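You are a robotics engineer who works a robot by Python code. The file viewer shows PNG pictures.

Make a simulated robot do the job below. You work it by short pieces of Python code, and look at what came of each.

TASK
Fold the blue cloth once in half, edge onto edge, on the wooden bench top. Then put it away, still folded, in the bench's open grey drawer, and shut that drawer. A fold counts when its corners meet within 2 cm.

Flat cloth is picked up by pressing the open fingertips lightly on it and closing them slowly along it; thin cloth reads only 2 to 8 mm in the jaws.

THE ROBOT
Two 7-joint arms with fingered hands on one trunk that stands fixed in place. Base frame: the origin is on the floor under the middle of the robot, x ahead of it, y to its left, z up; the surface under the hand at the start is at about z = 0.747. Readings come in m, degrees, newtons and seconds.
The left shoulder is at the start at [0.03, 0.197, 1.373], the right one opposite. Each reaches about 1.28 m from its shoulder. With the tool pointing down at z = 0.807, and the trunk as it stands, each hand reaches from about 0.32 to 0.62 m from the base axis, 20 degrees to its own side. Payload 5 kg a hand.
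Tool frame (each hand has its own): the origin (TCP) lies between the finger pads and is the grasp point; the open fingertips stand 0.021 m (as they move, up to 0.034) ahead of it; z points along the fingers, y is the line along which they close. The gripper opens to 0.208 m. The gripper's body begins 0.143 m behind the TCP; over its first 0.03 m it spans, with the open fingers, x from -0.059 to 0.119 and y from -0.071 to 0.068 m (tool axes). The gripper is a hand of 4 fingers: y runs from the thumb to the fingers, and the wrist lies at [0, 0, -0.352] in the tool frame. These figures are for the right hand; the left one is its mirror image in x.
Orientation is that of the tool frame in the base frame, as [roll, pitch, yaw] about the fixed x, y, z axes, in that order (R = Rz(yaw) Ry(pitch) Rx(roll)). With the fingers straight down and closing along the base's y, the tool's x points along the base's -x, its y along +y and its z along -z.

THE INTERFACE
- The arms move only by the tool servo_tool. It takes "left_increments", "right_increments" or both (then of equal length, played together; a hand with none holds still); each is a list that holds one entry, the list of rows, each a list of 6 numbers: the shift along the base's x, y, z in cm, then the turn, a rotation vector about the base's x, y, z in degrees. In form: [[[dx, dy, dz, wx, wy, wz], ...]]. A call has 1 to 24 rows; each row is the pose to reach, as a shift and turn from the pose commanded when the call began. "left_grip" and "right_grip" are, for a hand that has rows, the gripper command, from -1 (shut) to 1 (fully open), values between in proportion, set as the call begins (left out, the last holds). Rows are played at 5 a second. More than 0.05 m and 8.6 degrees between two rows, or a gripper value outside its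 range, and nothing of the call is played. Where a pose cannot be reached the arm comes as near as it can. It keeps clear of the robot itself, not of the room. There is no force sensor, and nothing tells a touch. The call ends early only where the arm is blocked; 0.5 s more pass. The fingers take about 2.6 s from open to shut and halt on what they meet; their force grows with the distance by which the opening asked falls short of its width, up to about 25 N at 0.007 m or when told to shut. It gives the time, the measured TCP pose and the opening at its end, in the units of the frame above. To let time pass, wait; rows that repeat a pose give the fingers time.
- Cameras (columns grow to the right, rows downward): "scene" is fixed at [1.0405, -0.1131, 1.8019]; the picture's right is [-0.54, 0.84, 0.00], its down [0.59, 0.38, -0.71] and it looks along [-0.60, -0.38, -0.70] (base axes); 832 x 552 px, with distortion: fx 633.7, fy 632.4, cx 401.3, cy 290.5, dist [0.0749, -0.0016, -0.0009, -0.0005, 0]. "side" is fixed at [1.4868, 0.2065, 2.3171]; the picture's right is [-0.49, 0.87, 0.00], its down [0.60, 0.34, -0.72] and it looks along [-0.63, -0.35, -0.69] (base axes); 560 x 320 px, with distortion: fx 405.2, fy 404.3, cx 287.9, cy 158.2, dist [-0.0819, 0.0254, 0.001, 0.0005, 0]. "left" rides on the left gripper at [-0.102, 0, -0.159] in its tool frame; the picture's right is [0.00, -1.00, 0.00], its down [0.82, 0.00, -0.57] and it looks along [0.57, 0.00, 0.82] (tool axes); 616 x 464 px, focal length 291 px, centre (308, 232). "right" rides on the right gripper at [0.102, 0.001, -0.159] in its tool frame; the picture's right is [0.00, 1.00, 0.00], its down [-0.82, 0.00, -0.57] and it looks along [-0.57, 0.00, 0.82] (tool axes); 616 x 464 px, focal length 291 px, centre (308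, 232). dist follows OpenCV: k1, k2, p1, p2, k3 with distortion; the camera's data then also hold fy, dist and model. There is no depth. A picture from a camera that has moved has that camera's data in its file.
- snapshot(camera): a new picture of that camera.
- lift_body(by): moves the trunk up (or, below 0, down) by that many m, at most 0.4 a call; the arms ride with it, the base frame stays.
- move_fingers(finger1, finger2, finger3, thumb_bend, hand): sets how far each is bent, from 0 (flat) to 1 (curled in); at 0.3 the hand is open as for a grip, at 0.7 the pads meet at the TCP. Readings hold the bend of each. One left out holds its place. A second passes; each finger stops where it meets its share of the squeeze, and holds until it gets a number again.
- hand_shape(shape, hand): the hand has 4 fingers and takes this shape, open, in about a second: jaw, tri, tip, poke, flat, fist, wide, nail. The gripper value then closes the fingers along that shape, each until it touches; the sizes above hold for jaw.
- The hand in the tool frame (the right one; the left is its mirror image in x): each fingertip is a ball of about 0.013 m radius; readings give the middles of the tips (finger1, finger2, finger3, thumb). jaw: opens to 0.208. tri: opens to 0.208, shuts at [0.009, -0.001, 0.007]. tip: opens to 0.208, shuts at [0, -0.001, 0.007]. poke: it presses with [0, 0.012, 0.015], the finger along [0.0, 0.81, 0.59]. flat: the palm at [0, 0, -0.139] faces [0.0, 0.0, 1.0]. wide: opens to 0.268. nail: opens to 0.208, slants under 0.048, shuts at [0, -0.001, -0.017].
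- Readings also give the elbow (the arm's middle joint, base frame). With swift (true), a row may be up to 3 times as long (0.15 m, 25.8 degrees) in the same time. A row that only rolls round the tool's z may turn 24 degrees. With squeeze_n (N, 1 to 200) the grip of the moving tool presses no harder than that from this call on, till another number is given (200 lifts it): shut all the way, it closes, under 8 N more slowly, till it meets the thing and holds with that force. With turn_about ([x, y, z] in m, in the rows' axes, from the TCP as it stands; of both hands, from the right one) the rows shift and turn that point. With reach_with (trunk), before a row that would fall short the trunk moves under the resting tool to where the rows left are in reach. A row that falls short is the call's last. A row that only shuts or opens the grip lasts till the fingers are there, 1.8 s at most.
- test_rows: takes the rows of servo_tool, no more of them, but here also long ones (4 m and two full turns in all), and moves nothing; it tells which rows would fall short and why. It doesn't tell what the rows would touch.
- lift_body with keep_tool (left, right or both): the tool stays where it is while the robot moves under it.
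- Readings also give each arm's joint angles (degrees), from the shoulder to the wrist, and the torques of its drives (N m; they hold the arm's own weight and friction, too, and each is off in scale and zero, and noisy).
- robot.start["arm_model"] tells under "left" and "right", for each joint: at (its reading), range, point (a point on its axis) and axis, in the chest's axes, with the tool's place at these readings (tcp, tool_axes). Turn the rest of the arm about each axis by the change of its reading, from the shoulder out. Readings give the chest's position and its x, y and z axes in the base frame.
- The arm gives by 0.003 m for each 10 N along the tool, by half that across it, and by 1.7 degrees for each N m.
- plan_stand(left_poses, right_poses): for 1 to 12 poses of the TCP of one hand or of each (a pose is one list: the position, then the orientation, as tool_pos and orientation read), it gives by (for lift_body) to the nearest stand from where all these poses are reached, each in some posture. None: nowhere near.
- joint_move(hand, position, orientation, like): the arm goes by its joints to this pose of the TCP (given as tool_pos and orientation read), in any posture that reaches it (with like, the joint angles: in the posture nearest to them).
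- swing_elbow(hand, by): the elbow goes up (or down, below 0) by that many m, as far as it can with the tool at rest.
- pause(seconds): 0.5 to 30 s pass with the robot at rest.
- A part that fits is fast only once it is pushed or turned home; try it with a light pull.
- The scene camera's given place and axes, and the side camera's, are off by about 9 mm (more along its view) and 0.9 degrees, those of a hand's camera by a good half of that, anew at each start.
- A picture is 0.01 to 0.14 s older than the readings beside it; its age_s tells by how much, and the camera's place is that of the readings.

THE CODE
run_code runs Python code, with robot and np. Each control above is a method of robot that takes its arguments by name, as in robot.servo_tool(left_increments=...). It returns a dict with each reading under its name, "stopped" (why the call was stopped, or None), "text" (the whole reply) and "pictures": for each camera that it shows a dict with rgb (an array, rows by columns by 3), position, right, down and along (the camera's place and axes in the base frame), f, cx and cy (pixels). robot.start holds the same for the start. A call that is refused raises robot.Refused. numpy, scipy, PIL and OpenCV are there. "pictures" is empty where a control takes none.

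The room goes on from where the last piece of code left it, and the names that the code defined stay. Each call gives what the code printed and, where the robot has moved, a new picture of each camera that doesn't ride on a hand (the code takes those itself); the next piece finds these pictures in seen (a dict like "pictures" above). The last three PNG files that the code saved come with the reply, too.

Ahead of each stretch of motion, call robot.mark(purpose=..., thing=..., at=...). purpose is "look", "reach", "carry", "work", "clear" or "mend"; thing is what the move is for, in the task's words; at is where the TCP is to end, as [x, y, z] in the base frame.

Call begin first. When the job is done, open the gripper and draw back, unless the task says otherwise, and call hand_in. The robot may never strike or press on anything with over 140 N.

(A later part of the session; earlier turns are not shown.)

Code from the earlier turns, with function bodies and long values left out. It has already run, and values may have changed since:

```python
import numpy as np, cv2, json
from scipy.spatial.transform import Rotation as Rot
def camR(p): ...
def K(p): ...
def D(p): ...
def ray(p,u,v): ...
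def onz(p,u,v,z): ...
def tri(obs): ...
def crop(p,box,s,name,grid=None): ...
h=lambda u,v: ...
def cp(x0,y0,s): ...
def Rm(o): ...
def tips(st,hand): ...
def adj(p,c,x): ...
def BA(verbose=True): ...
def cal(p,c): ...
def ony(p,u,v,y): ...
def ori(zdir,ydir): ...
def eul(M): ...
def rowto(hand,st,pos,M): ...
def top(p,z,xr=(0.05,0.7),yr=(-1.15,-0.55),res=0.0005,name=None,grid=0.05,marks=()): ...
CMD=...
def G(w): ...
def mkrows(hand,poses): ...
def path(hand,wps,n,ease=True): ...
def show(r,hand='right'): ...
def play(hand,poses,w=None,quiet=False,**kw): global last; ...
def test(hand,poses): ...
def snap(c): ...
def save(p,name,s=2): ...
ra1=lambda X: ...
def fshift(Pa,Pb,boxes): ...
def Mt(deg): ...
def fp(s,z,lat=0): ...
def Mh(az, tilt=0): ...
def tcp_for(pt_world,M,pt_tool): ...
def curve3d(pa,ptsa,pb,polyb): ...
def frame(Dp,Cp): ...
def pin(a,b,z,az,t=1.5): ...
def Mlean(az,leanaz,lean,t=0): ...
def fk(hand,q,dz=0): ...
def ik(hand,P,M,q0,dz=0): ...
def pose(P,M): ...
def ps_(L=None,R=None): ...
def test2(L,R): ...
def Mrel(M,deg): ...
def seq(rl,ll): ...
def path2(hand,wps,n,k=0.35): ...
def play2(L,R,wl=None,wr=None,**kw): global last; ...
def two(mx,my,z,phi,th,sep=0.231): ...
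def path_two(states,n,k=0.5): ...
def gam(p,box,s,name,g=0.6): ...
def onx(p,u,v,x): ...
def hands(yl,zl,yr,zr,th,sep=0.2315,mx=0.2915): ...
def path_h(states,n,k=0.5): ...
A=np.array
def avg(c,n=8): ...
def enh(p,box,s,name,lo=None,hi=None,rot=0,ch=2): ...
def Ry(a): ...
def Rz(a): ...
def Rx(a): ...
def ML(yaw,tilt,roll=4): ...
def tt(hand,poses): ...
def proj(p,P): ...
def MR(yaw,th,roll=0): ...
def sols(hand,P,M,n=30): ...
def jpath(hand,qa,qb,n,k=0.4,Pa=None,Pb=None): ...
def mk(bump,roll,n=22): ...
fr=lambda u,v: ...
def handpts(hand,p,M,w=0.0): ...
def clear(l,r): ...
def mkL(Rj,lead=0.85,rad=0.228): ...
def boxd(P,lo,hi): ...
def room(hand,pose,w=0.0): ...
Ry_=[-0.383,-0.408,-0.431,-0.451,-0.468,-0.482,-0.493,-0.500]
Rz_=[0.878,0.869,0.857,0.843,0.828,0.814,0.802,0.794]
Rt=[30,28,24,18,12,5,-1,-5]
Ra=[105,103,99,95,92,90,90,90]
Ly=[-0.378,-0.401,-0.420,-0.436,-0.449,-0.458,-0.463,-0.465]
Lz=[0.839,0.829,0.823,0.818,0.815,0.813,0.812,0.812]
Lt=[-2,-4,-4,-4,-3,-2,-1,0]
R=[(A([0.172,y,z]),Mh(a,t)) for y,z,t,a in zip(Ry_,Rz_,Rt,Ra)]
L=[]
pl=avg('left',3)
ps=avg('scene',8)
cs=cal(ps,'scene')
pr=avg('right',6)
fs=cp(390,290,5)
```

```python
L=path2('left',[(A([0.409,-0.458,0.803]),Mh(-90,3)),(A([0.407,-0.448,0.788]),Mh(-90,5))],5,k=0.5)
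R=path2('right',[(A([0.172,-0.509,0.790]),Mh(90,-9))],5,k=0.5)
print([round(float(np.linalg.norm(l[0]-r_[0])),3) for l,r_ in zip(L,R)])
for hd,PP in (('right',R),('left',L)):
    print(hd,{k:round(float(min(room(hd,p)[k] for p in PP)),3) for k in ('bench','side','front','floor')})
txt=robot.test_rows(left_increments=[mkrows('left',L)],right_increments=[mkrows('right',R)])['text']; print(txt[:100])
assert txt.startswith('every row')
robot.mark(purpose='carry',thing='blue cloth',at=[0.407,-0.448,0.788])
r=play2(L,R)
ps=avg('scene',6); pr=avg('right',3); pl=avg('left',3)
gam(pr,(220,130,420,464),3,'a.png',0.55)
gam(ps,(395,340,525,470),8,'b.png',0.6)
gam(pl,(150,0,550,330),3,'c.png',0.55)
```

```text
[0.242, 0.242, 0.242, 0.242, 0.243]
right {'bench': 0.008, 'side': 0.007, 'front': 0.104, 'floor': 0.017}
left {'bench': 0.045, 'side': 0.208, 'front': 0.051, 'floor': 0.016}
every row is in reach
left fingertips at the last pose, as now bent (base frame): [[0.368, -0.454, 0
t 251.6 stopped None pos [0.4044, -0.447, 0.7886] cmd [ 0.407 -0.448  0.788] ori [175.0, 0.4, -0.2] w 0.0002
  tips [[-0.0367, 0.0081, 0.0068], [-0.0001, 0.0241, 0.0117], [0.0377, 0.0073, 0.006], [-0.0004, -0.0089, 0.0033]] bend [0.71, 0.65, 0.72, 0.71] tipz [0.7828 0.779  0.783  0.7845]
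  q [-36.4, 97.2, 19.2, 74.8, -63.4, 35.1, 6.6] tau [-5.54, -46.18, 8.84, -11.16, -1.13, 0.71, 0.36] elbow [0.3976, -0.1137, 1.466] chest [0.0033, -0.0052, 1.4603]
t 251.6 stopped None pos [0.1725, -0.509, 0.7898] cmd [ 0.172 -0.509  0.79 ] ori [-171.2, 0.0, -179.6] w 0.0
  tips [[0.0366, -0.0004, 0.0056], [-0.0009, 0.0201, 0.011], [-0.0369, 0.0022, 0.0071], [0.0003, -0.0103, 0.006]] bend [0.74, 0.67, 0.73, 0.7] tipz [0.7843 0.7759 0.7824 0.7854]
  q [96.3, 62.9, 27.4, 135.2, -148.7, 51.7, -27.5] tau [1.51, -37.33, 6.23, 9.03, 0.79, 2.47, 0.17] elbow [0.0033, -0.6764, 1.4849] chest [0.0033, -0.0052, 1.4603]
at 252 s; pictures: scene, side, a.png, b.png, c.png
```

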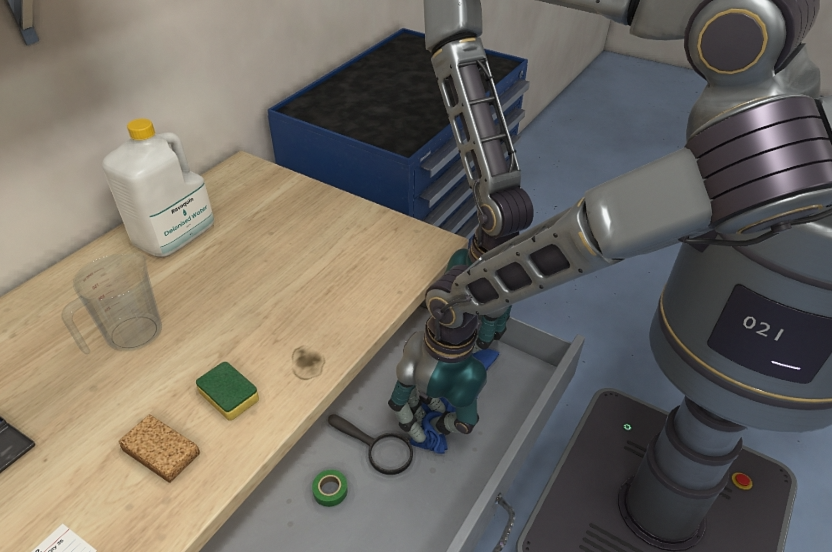

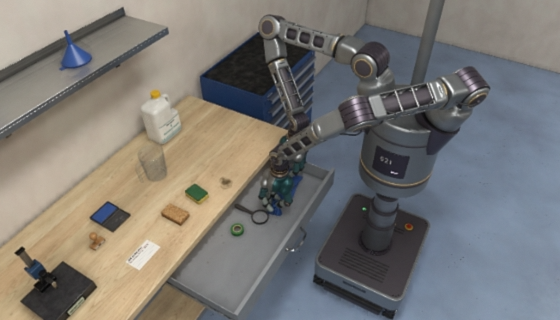

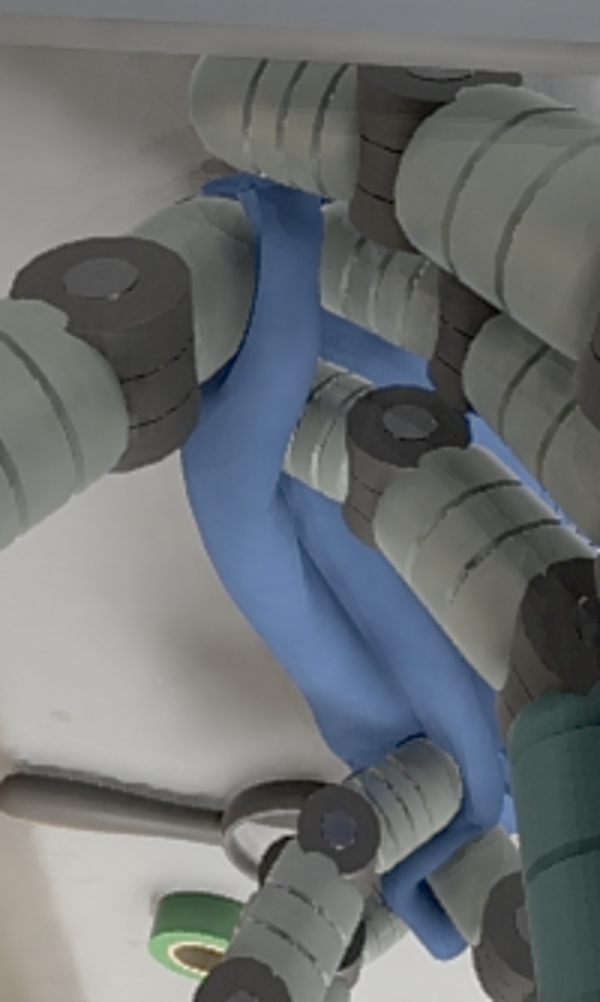

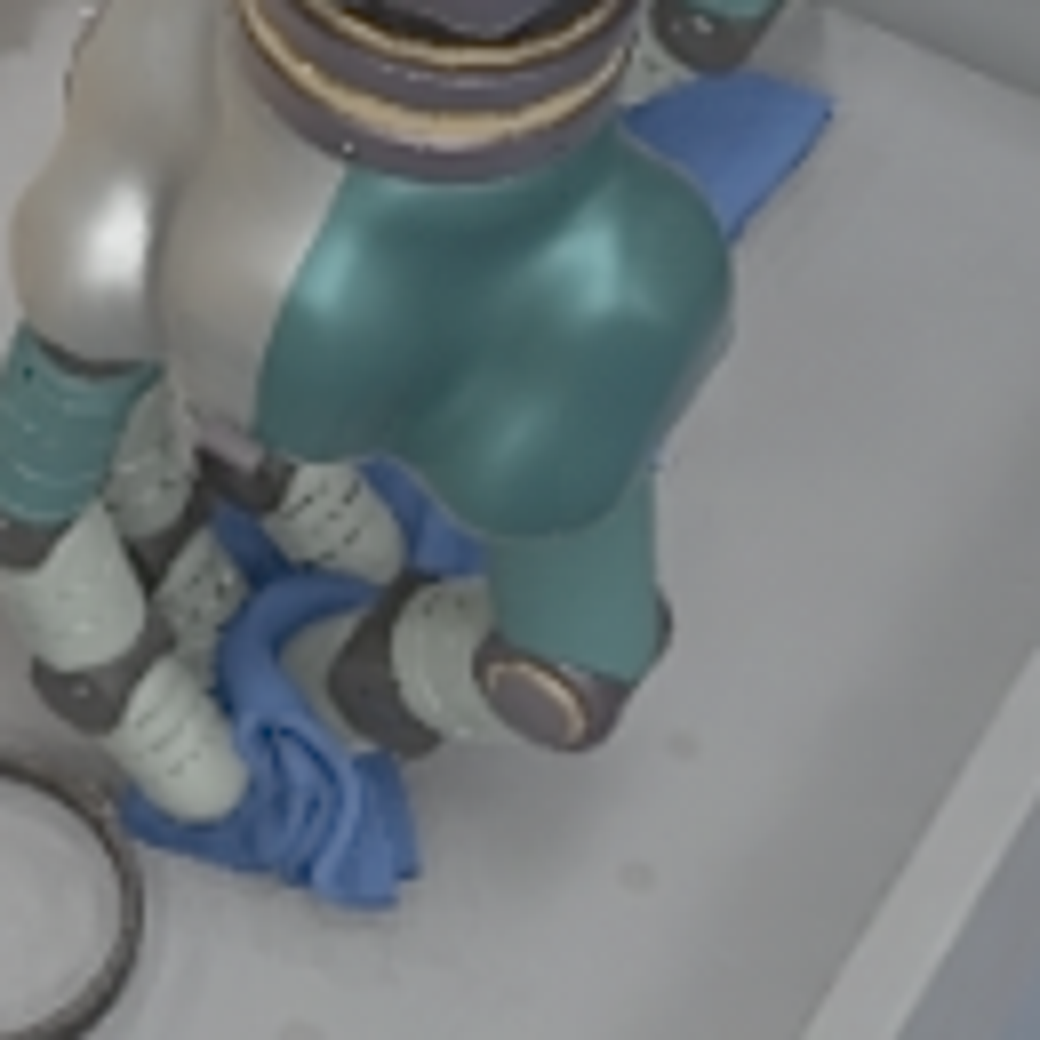

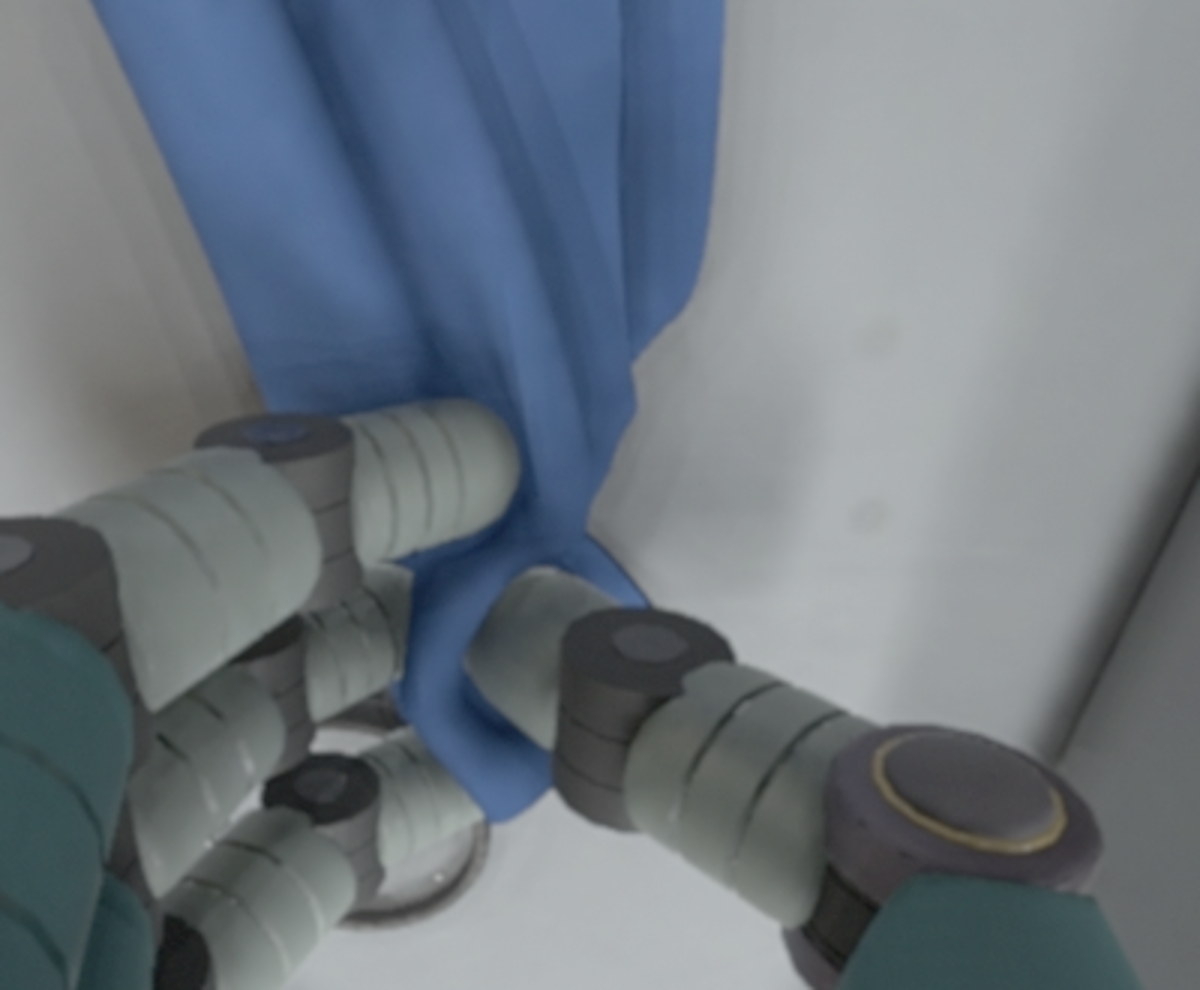

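```python
p0=CMD['left'][0].copy()
L=[(p0+A([0,0,dz]),Mh(-90,t)) for dz,t in ((0.0,5),(0.001,4),(0.003,3),(0.008,2),(0.02,1),(0.04,0),(0.06,0),(0.072,0))]
robot.mark(purpose='clear',thing='blue cloth',at=list(L[-1][0]))
r=play('left',L,w=0.06); show(r,'right')
ps=avg('scene',6); pr=avg('right',3); pl=avg('left',3)
gam(pr,(220,130,420,464),3,'a.png',0.55)
gam(ps,(395,340,525,470),8,'b.png',0.6)
gam(pl,(150,0,550,330),3,'c.png',0.55)
```

```text
t 254.5 stopped None pos [0.4058, -0.4472, 0.8598] cmd [ 0.407 -0.448  0.86 ] ori [179.9, 0.2, 0.0] w 0.0601
  tips [[-0.0368, 0.0432, 0.0079], [0.0, 0.0437, 0.0087], [0.0368, 0.0417, 0.008], [0.0, -0.0447, 0.0057]] bend [0.58, 0.58, 0.59, 0.59] tipz [0.8521 0.8512 0.8517 0.854 ]
  q [-38.6, 92.2, 21.7, 75.5, -58.5, 44.5, 4.3] tau [-8.29, -45.98, 11.88, -11.67, -0.15, 0.12, 0.25] elbow [0.3921, -0.1161, 1.5158] chest [0.0034, -0.0055, 1.4602]
t 254.5 stopped None pos [0.1722, -0.5094, 0.7889] cmd [ 0.172 -0.509  0.79 ] ori [-171.2, -0.1, -179.9] w 0.0
  tips [[0.0366, -0.0004, 0.0056], [-0.0009, 0.0201, 0.011], [-0.0371, -0.0004, 0.0051], [0.0003, -0.0103, 0.006]] bend [0.74, 0.67, 0.73, 0.7] tipz [0.7835 0.775  0.7839 0.7845]
  q [96.4, 62.8, 27.4, 135.1, -148.4, 51.6, -27.4] tau [-1.46, -36.27, 9.16, 10.63, -0.13, 1.03, 0.07] elbow [0.0015, -0.6766, 1.4832] chest [0.0034, -0.0055, 1.4602]
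at 254 s; pictures: scene, side, a.png, b.png, c.png
```

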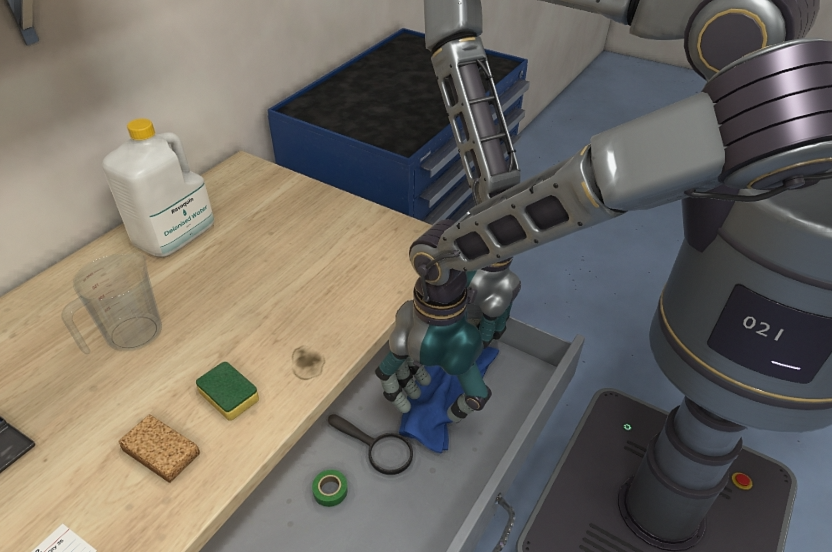

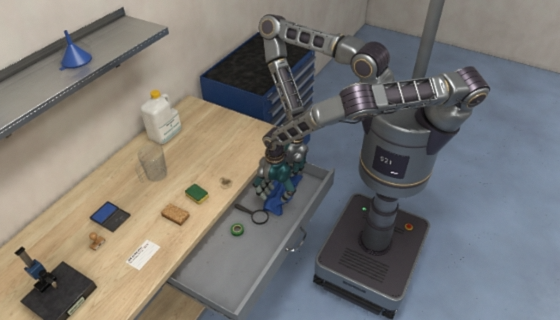

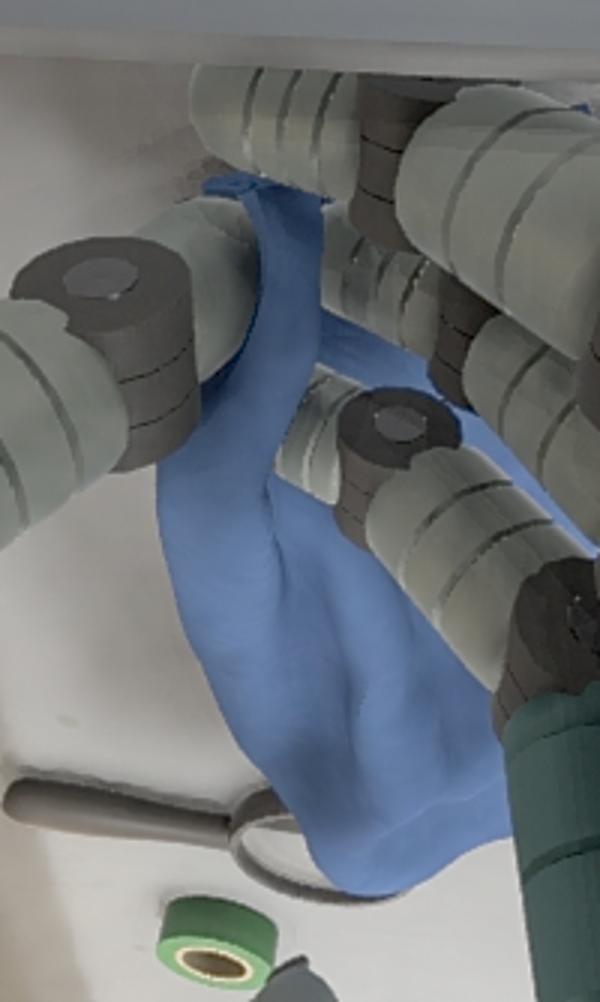

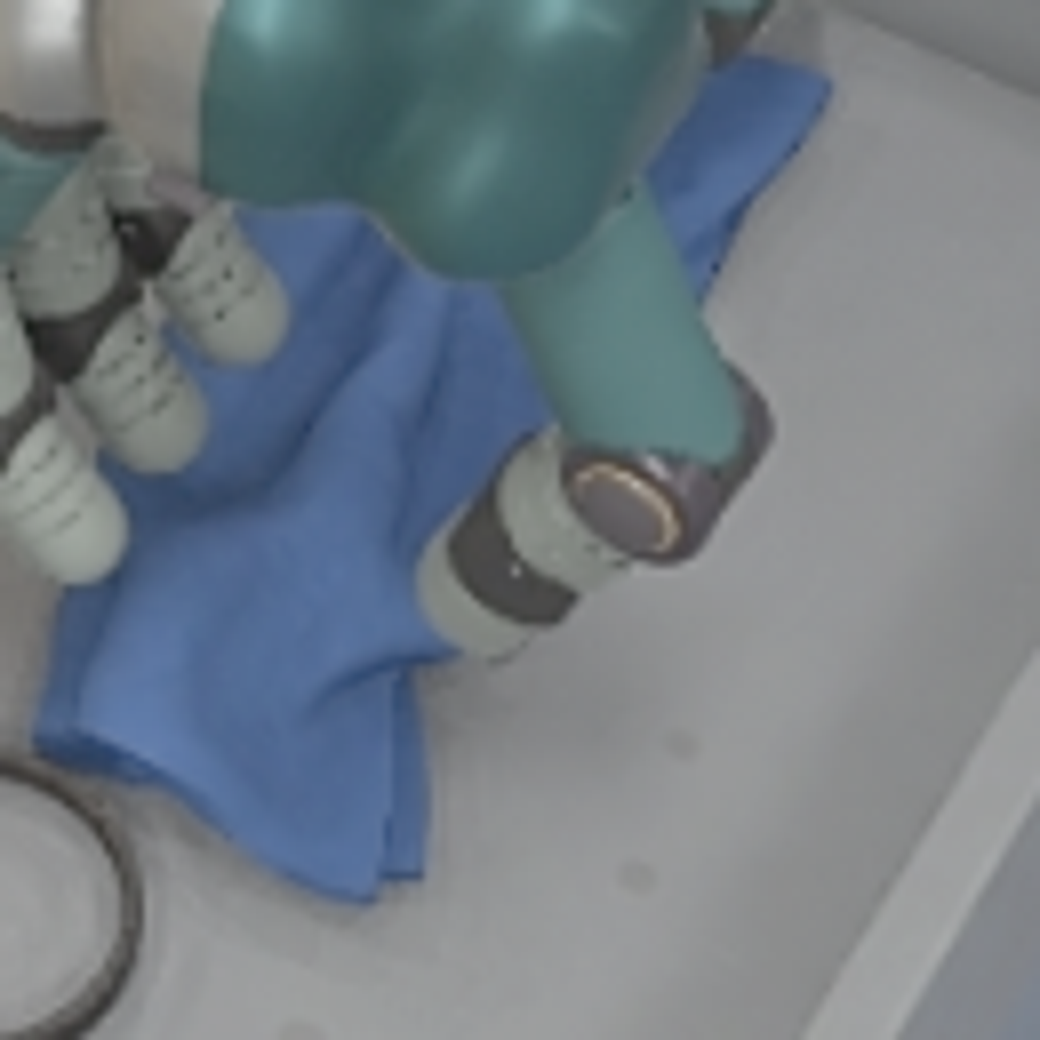

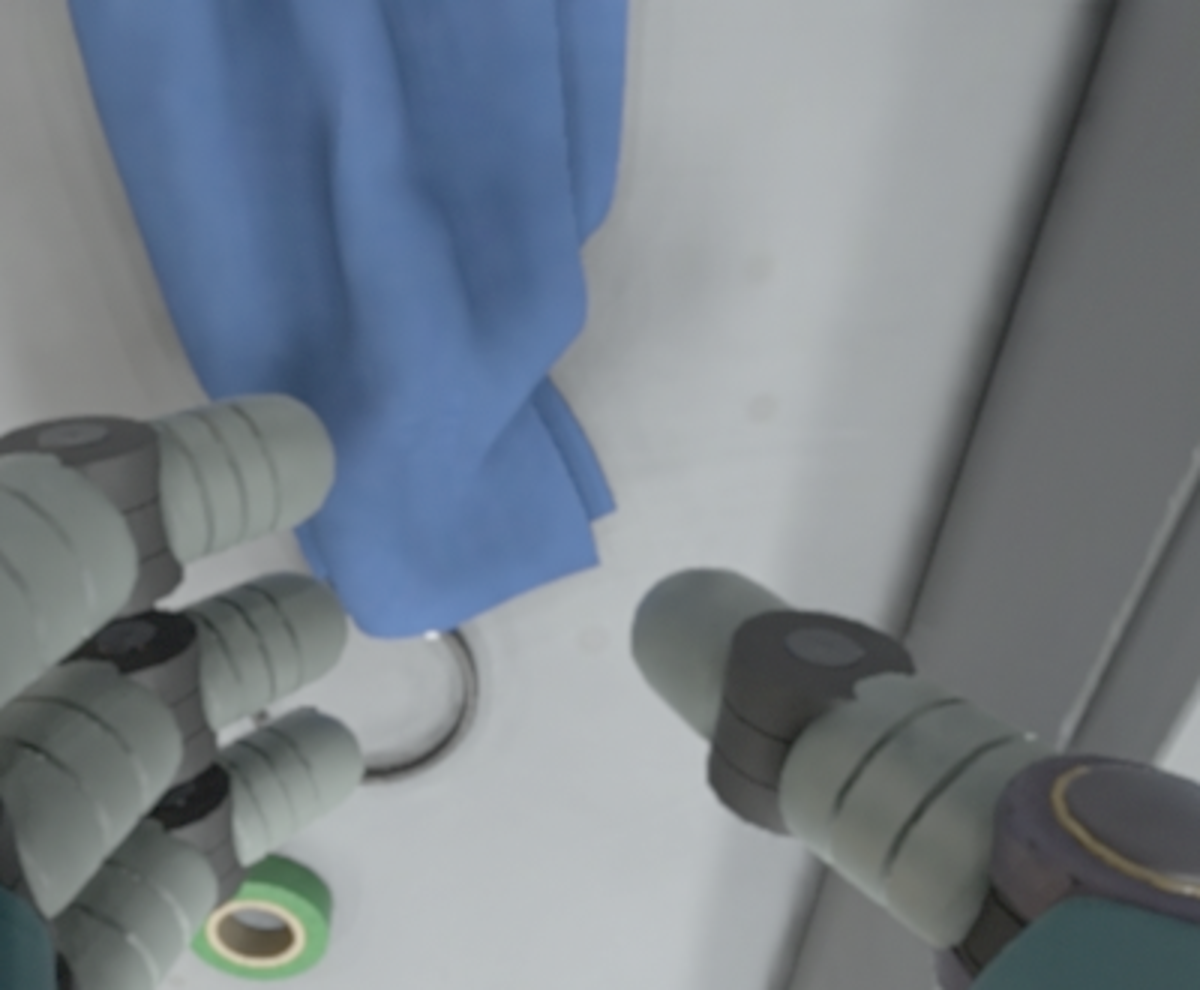

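```python
cs=cal(ps,'scene'); fs=cp(395,340,8); fl=cp(150,0,3); c=cal(pr,'right'); fr=cp(220,130,3)
for nm,a,b in (('A',(375,900),(598,562)),('C',(424,878),(615,510)),('pleat',(400,665),(548,376))):
    print(nm,tri([(cs,*fs(*a)),(pl,*fl(*b))]),'scene z=.755',onz(cs,*fs(*a),0.755),'left',onz(pl,*fl(*b),0.755))
print('crease corner',onz(cs,*fs(35,745),0.757),'ridge end',tri([(cs,*fs(85,725)),(c,*fr(350,890))]),tri([(cs,*fs(85,725)),(pl,*fl(385,635))]))
print('B',onz(cs,*fs(830,85),0.757))
top(pl,0.756,xr=(0.25,0.53),yr=(-0.58,-0.33),res=0.00025,name='a.png',grid=0.02)
top(cs,0.756,xr=(0.1,0.56),yr=(-0.6,-0.3),res=0.0004,name='b.png',grid=0.05)
```

```text
A (array([ 0.4332, -0.4099,  0.7585]), [0.0026, 0.0026]) scene z=.755 [ 0.4321 -0.4134  0.755 ] left [ 0.4339 -0.407   0.755 ]
C (array([ 0.4178, -0.405 ,  0.7521]), [0.0027, 0.0027]) scene z=.755 [ 0.4206 -0.4066  0.755 ] left [ 0.4155 -0.4031  0.755 ]
pleat (array([ 0.3744, -0.4331,  0.7633]), [0.0063, 0.0063]) scene z=.755 [ 0.3716 -0.4415  0.755 ] left [ 0.374  -0.4266  0.755 ]
crease corner [ 0.441  -0.5035  0.757 ] ridge end (array([ 0.4482, -0.4821,  0.7891]), [0.0025, 0.0025]) (array([ 0.4458, -0.4807,  0.7856]), [0.0051, 0.0051])
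B [ 0.145  -0.4372  0.757 ]
at 254 s; pictures: a.png, b.png
```

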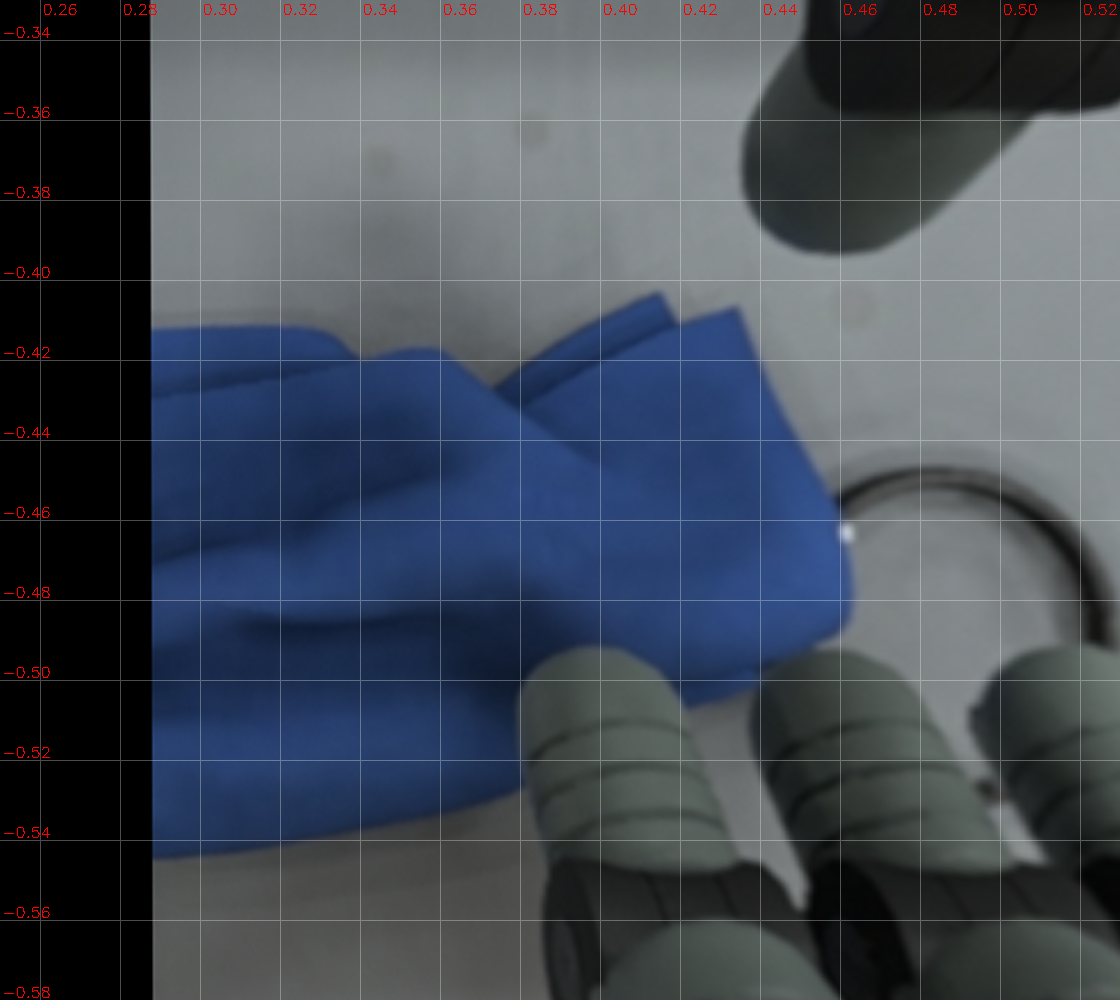

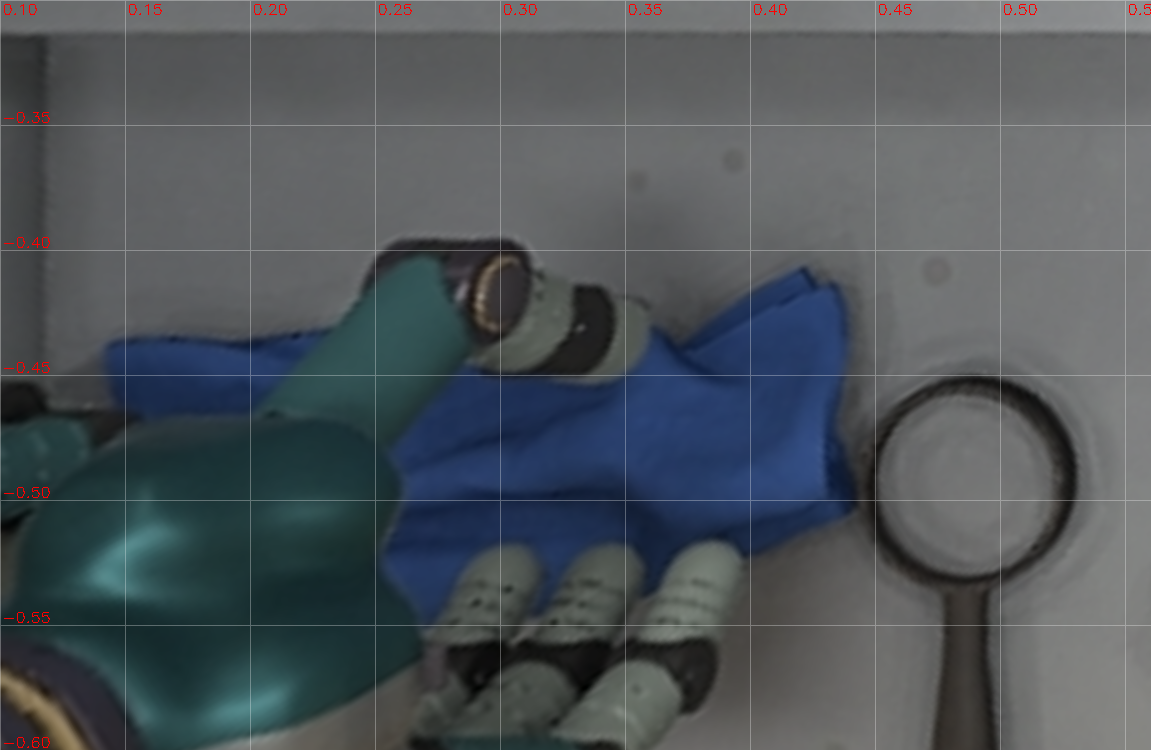

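```python
R=[(A([0.172,y,z]),Mh(90,t)) for y,z,t in ((-0.507,0.790,-10),(-0.504,0.791,-11),(-0.503,0.796,-11),(-0.503,0.808,-11),(-0.501,0.826,-10),(-0.492,0.846,-7),(-0.480,0.862,-3),(-0.472,0.870,0))]
print([round(float(room('right',p,w=0.026)['bench']),3) for p in R],[round(float(room('right',p,w=0.026)['side']),3) for p in R])
t_=tt('right',R); print(t_); assert t_.startswith('every')
robot.mark(purpose='clear',thing='blue cloth',at=list(R[-1][0]))
r=play('right',R,w=0.026)
ps=avg('scene',6); pr=avg('right',4); pl=avg('left',3)
gam(pr,(170,60,500,400),3,'a.png',0.55)
gam(ps,(395,320,535,470),7,'b.png',0.6)
```

```text
[-0.001, 0.003, 0.004, 0.004, 0.005, 0.014, 0.025, 0.031] [0.006, 0.006, 0.007, 0.007, 0.007, 0.01, 0.018, 0.025]
every row is in reach
t 256.5 stopped None pos [0.1726, -0.4728, 0.8698] cmd [ 0.172 -0.472  0.87 ] ori [180.0, 0.2, -179.8] w 0.0264
  tips [[0.0364, 0.0259, 0.0087], [0.0005, 0.0245, 0.009], [-0.0367, 0.0255, 0.008], [0.0002, -0.0287, 0.006]] bend [0.65, 0.65, 0.65, 0.65] tipz [0.861  0.8608 0.8619 0.8638]
  q [96.6, 49.5, 30.0, 141.5, -135.3, 37.7, -33.3] tau [-1.9, -35.47, 8.38, 8.54, 0.13, 0.13, -0.04] elbow [0.0087, -0.655, 1.5922] chest [0.003, -0.007, 1.4611]
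at 256 s; pictures: scene, side, a.png, b.png
```

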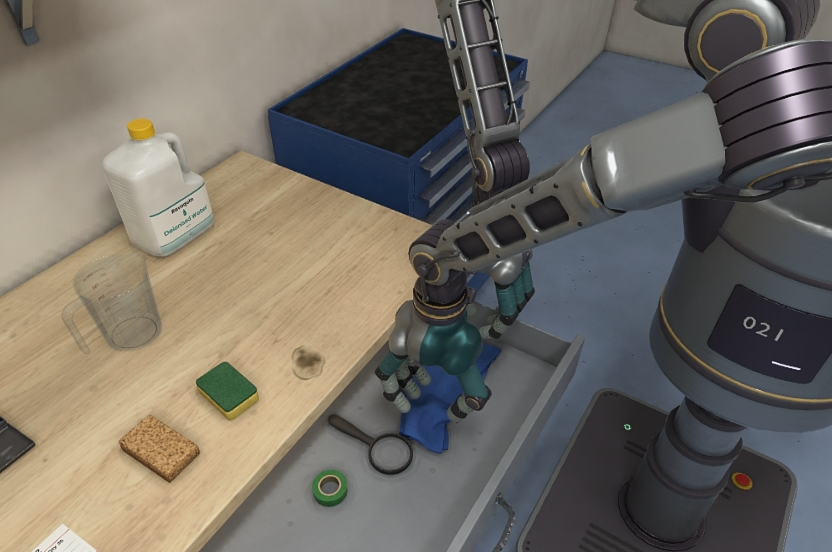

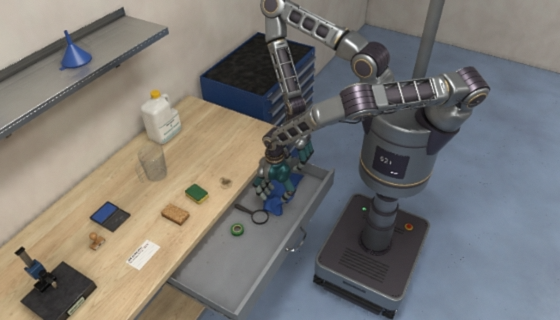

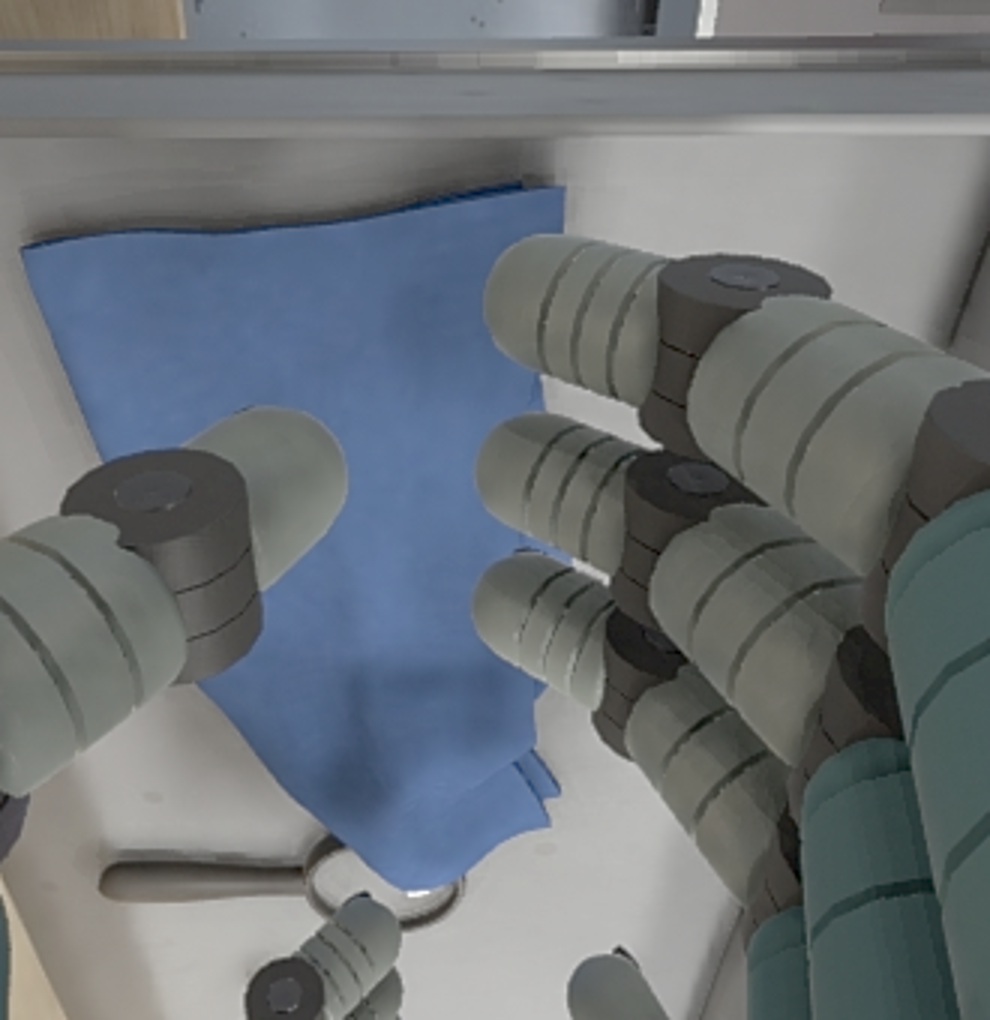

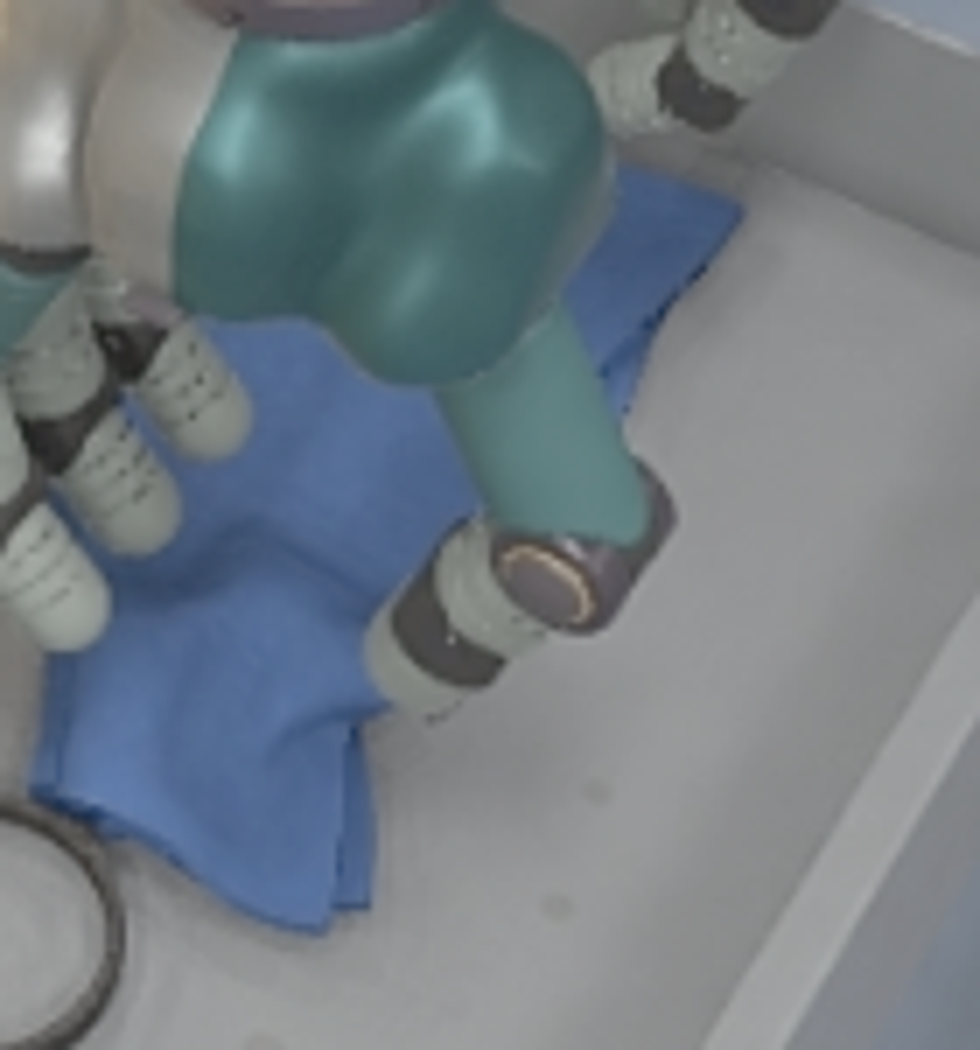

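```python
c=cal(pr,'right'); fr=cp(170,60,3); cs=cal(ps,'scene'); fs=cp(395,320,7)
B_=onz(c,*fr(565,187),0.7565); D_=onz(c,*fr(522,184),0.7535); K_=onz(c,*fr(23,247),0.762)
print('B',B_,'D',D_,np.linalg.norm(B_-D_),'far crease',K_)
print('A',tri([(c,*fr(550,825)),(cs,*fs(325,932))]),'C',tri([(c,*fr(560,795)),(cs,*fs(370,907))]))
print('pleat',tri([(c,*fr(535,748)),(cs,*fs(355,720))]))
top(c,0.756,xr=(0.1,0.56),yr=(-0.62,-0.3),res=0.0004,name='a.png',grid=0.05)
top(pl,0.756,xr=(0.25,0.53),yr=(-0.58,-0.33),res=0.00025,name='b.png',grid=0.02)
enh(ps,(395,385,475,460),13,'c.png')
```

```text
B [ 0.1422 -0.4312  0.7565] D [ 0.1421 -0.4435  0.7535] 0.012601908274537655 far crease [ 0.1579 -0.5917  0.762 ]
A (array([ 0.4373, -0.4111,  0.7614]), [0.0004, 0.0004]) C (array([ 0.4212, -0.4067,  0.7562]), [0.0001, 0.0001])
pleat (array([ 0.377 , -0.4298,  0.7677]), [0.0069, 0.0069])
at 256 s; pictures: a.png, b.png, c.png
```

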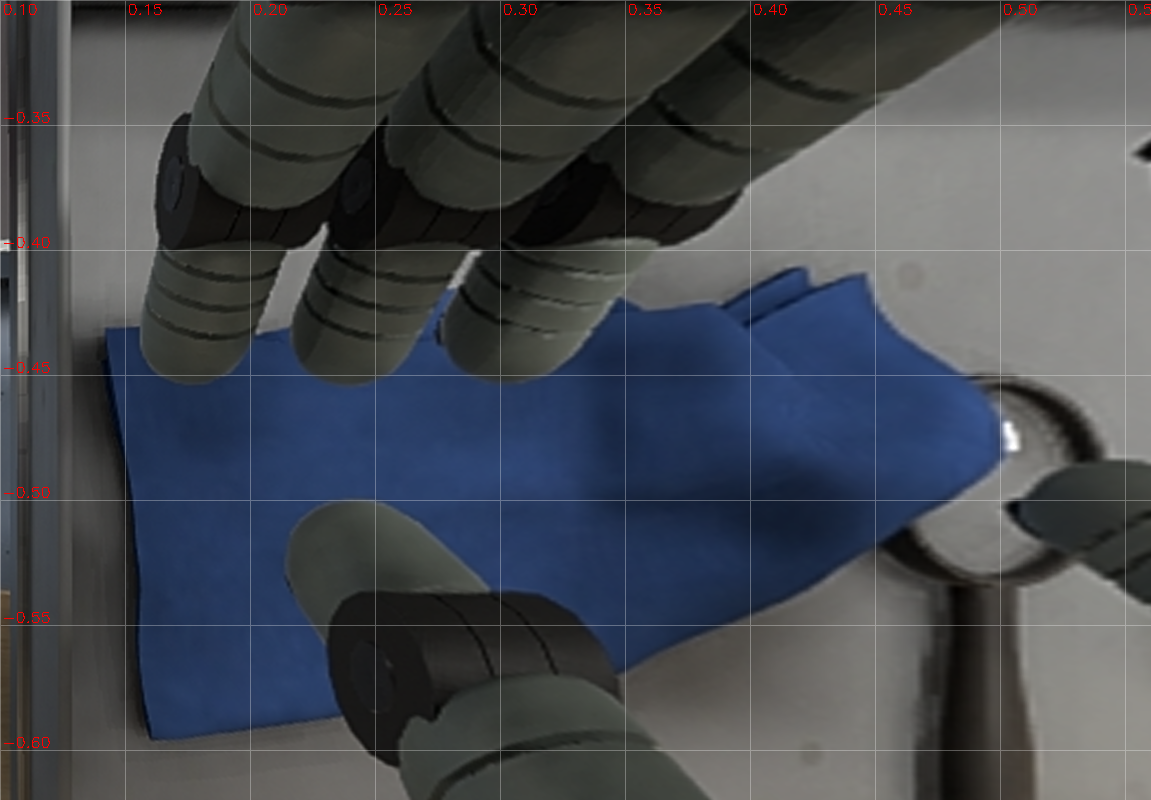

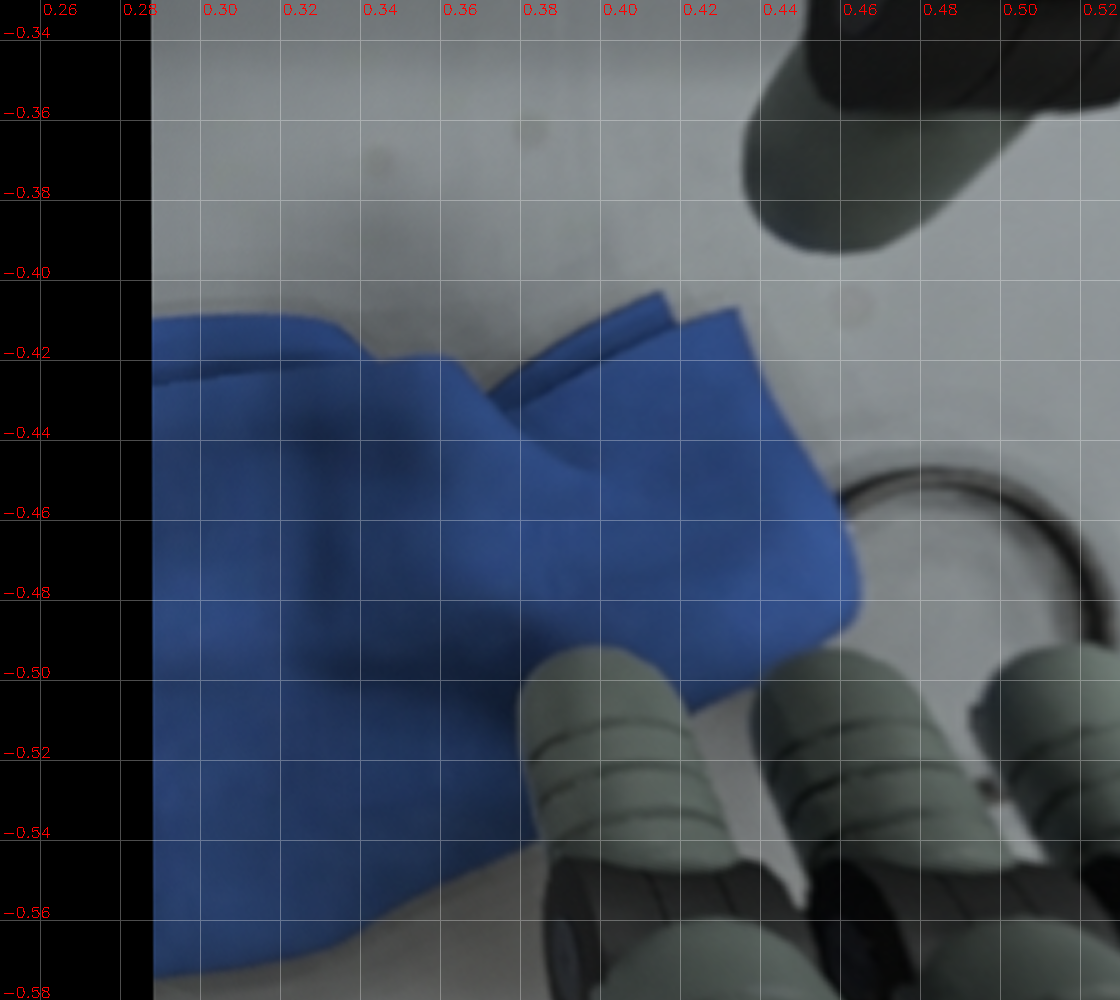

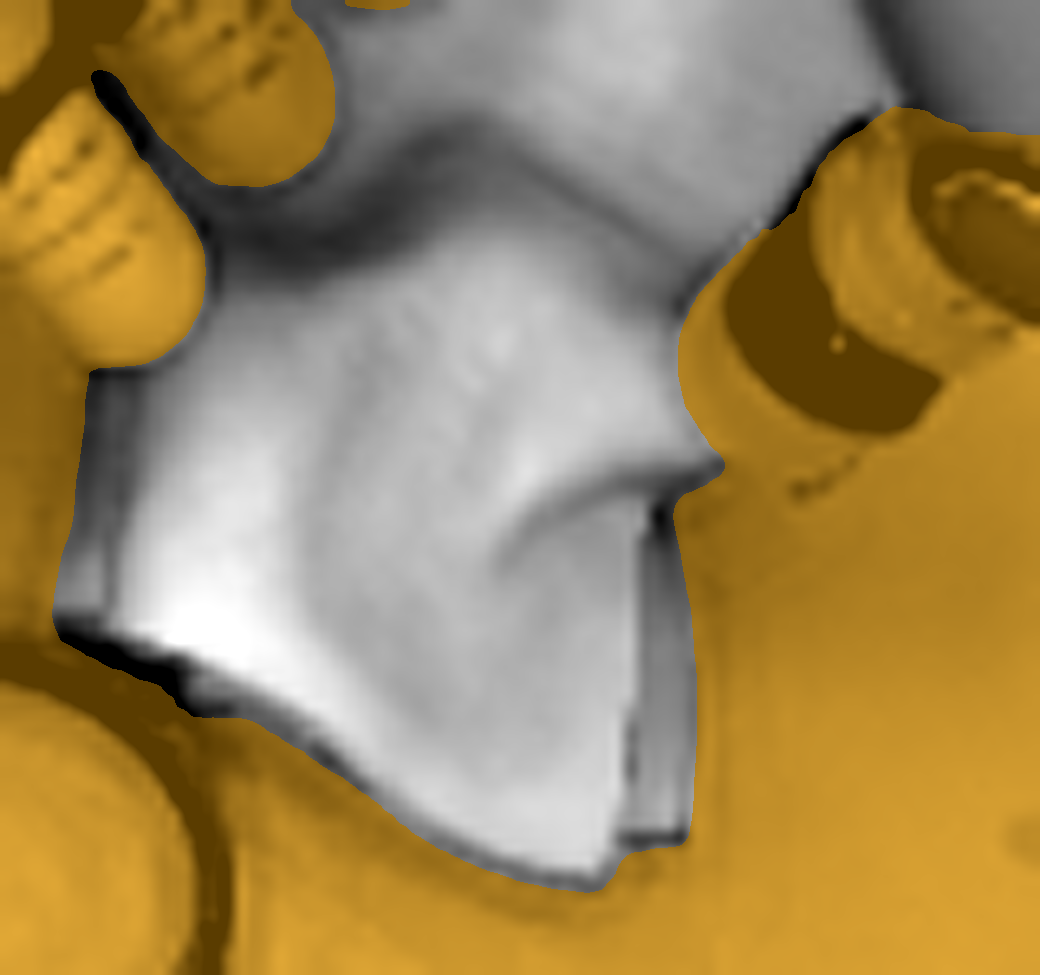

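```python
MLp=Mh(-20,15); th=A([0,-0.0447,0.0057])
def Lth(P,M=None):
    M=MLp if M is None else M
    return (A(P)-M@th,M)
L=path2('left',[Lth([0.415,-0.428,0.825],Mh(-32,12)),Lth([0.419,-0.437,0.792])],11,k=0.5)
L+=[Lth([0.419,-0.437,z]) for z in (0.780,0.771,0.7665)]
R=path2('right',[(A([0.196,-0.488,0.83]),Mh(95,0)),(A([0.20,-0.493,0.797]),Mh(95.6,0))],11,k=0.5)
R+=[(A([0.20,-0.493,z]),Mh(95.6,0)) for z in (0.786,0.778,0.774)]
L2=[Lth(A([0.419,-0.437,0.7665])+s*A([-0.008,0.075,0])) for s in (0.07,0.2,0.36,0.53,0.7,0.85,0.95,1)]
R2=[(A([0.20,-0.493,0.774])+s*A([-0.027,0.082,0]),Mh(95.6-5.6*s,0)) for s in (0.07,0.2,0.36,0.53,0.7,0.85,0.95,1)]
for hd,PP,w in (('right',R+R2,0.008),('left',L+L2,0.06)):
    print(hd,{k:round(float(min(room(hd,p,w)[k] for p in PP)),3) for k in ('bench','side','front','floor')})
print(min(clear(l,r_) for l,r_ in zip(L+L2,R+R2)))
print(max(np.degrees(Rot.from_matrix(L[i+1][1]@L[i][1].T).magnitude()) for i in range(13)))
test2(L+L2,R+R2)
P,rr=handpts('left',*L[-1],w=0.06); print(np.round(np.c_[P,rr],3)[[0,4,8,12,13,14]])
```

```text
right {'bench': 0.01, 'side': 0.007, 'front': 0.016, 'floor': 0.003}
left {'bench': 0.032, 'side': 0.208, 'front': 0.019, 'floor': 0.002}
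0.04870472540382252
8.094696677243174
every row is in reach
left fingertips at the last pose, as now bent (base frame): [[0.477, -0.425, 0.788], [0.49, -0.391, 0.788], [0.501, -0.355, 0.787], [0.409, -0.361, 0.767]]
right fingertips at the last pose, as now bent (base frame): [[0.136, -0.385, 0.765], [0.173, -0.386, 0.765], [0.21, -0.385, 0.766], [0.173, -0.44, 0.768]]
[[ 0.487 -0.501  0.787  0.013]
 [ 0.499 -0.466  0.787  0.013]
 [ 0.512 -0.431  0.787  0.013]
 [ 0.419 -0.437  0.766  0.014]
 [ 0.383 -0.424  0.781  0.017]
 [ 0.347 -0.411  0.819  0.019]]
at 256 s; pictures: scene, side
```

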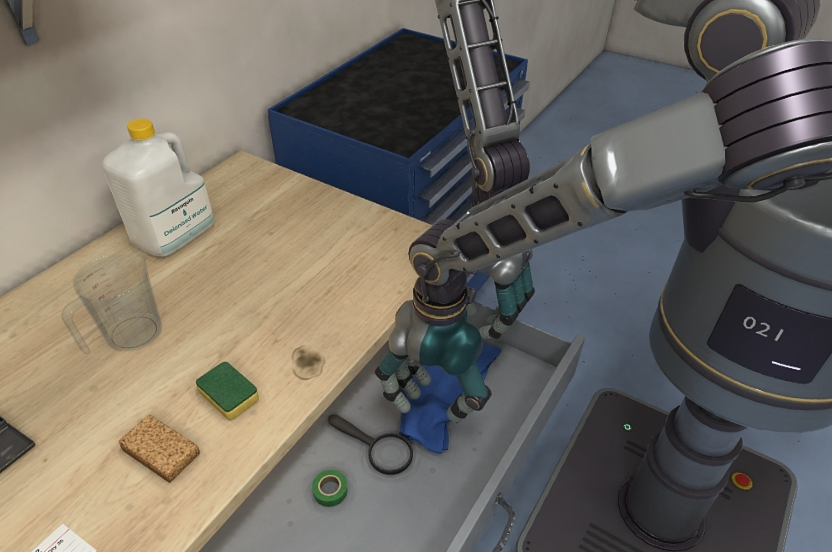

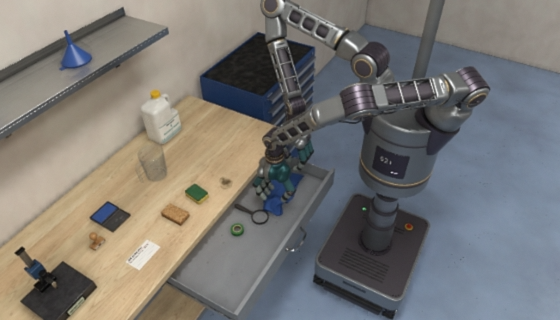

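```python
MLp=Mh(-35,10); th=A([0,-0.075,0.006])
L=path2('left',[Lth([0.412,-0.420,0.828],Mh(-45,8)),Lth([0.419,-0.437,0.792])],10,k=0.5)
L+=[Lth([0.419,-0.437,z]) for z in (0.780,0.771,0.7665)]
R=path2('right',[(A([0.196,-0.488,0.83]),Mh(95,0)),(A([0.20,-0.493,0.797]),Mh(95.6,0))],10,k=0.5)
R+=[(A([0.20,-0.493,z]),Mh(95.6,0)) for z in (0.786,0.778,0.774)]
for hd,PP,w in (('right',R,0.008),('left',L,0.12)):
    print(hd,[{k:round(float(room(hd,p,w)[k]),3) for k in ('bench','front')} for p in PP[::2]])
print(max(np.degrees(Rot.from_matrix(L[i+1][1]@L[i][1].T).magnitude()) for i in range(12)))
txt=robot.test_rows(left_increments=[mkrows('left',L)],right_increments=[mkrows('right',R)])['text']; print(txt[:100])
print([(np.round(p,3).tolist()) for p,_ in L[::2]])
```

```text
right [{'bench': 0.035, 'front': 0.103}, {'bench': 0.024, 'front': 0.1}, {'bench': 0.016, 'front': 0.097}, {'bench': 0.012, 'front': 0.095}, {'bench': 0.01, 'front': 0.095}, {'bench': 0.013, 'front': 0.095}, {'bench': 0.019, 'front': 0.095}]
left [{'bench': 0.008, 'front': 0.03}, {'bench': 0.008, 'front': 0.036}, {'bench': 0.008, 'front': 0.045}, {'bench': 0.008, 'front': 0.055}, {'bench': 0.001, 'front': 0.07}, {'bench': 0.003, 'front': 0.079}, {'bench': 0.003, 'front': 0.079}]
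6.925967397881748
every row is in reach
left fingertips at the last pose, as now bent (base frame): [[0.492, -0.534, 0
[[0.411, -0.449, 0.86], [0.424, -0.454, 0.859], [0.44, -0.462, 0.855], [0.458, -0.469, 0.847], [0.473, -0.476, 0.826], [0.479, -0.479, 0.799], [0.479, -0.479, 0.785]]
at 256 s; pictures: scene, side
```

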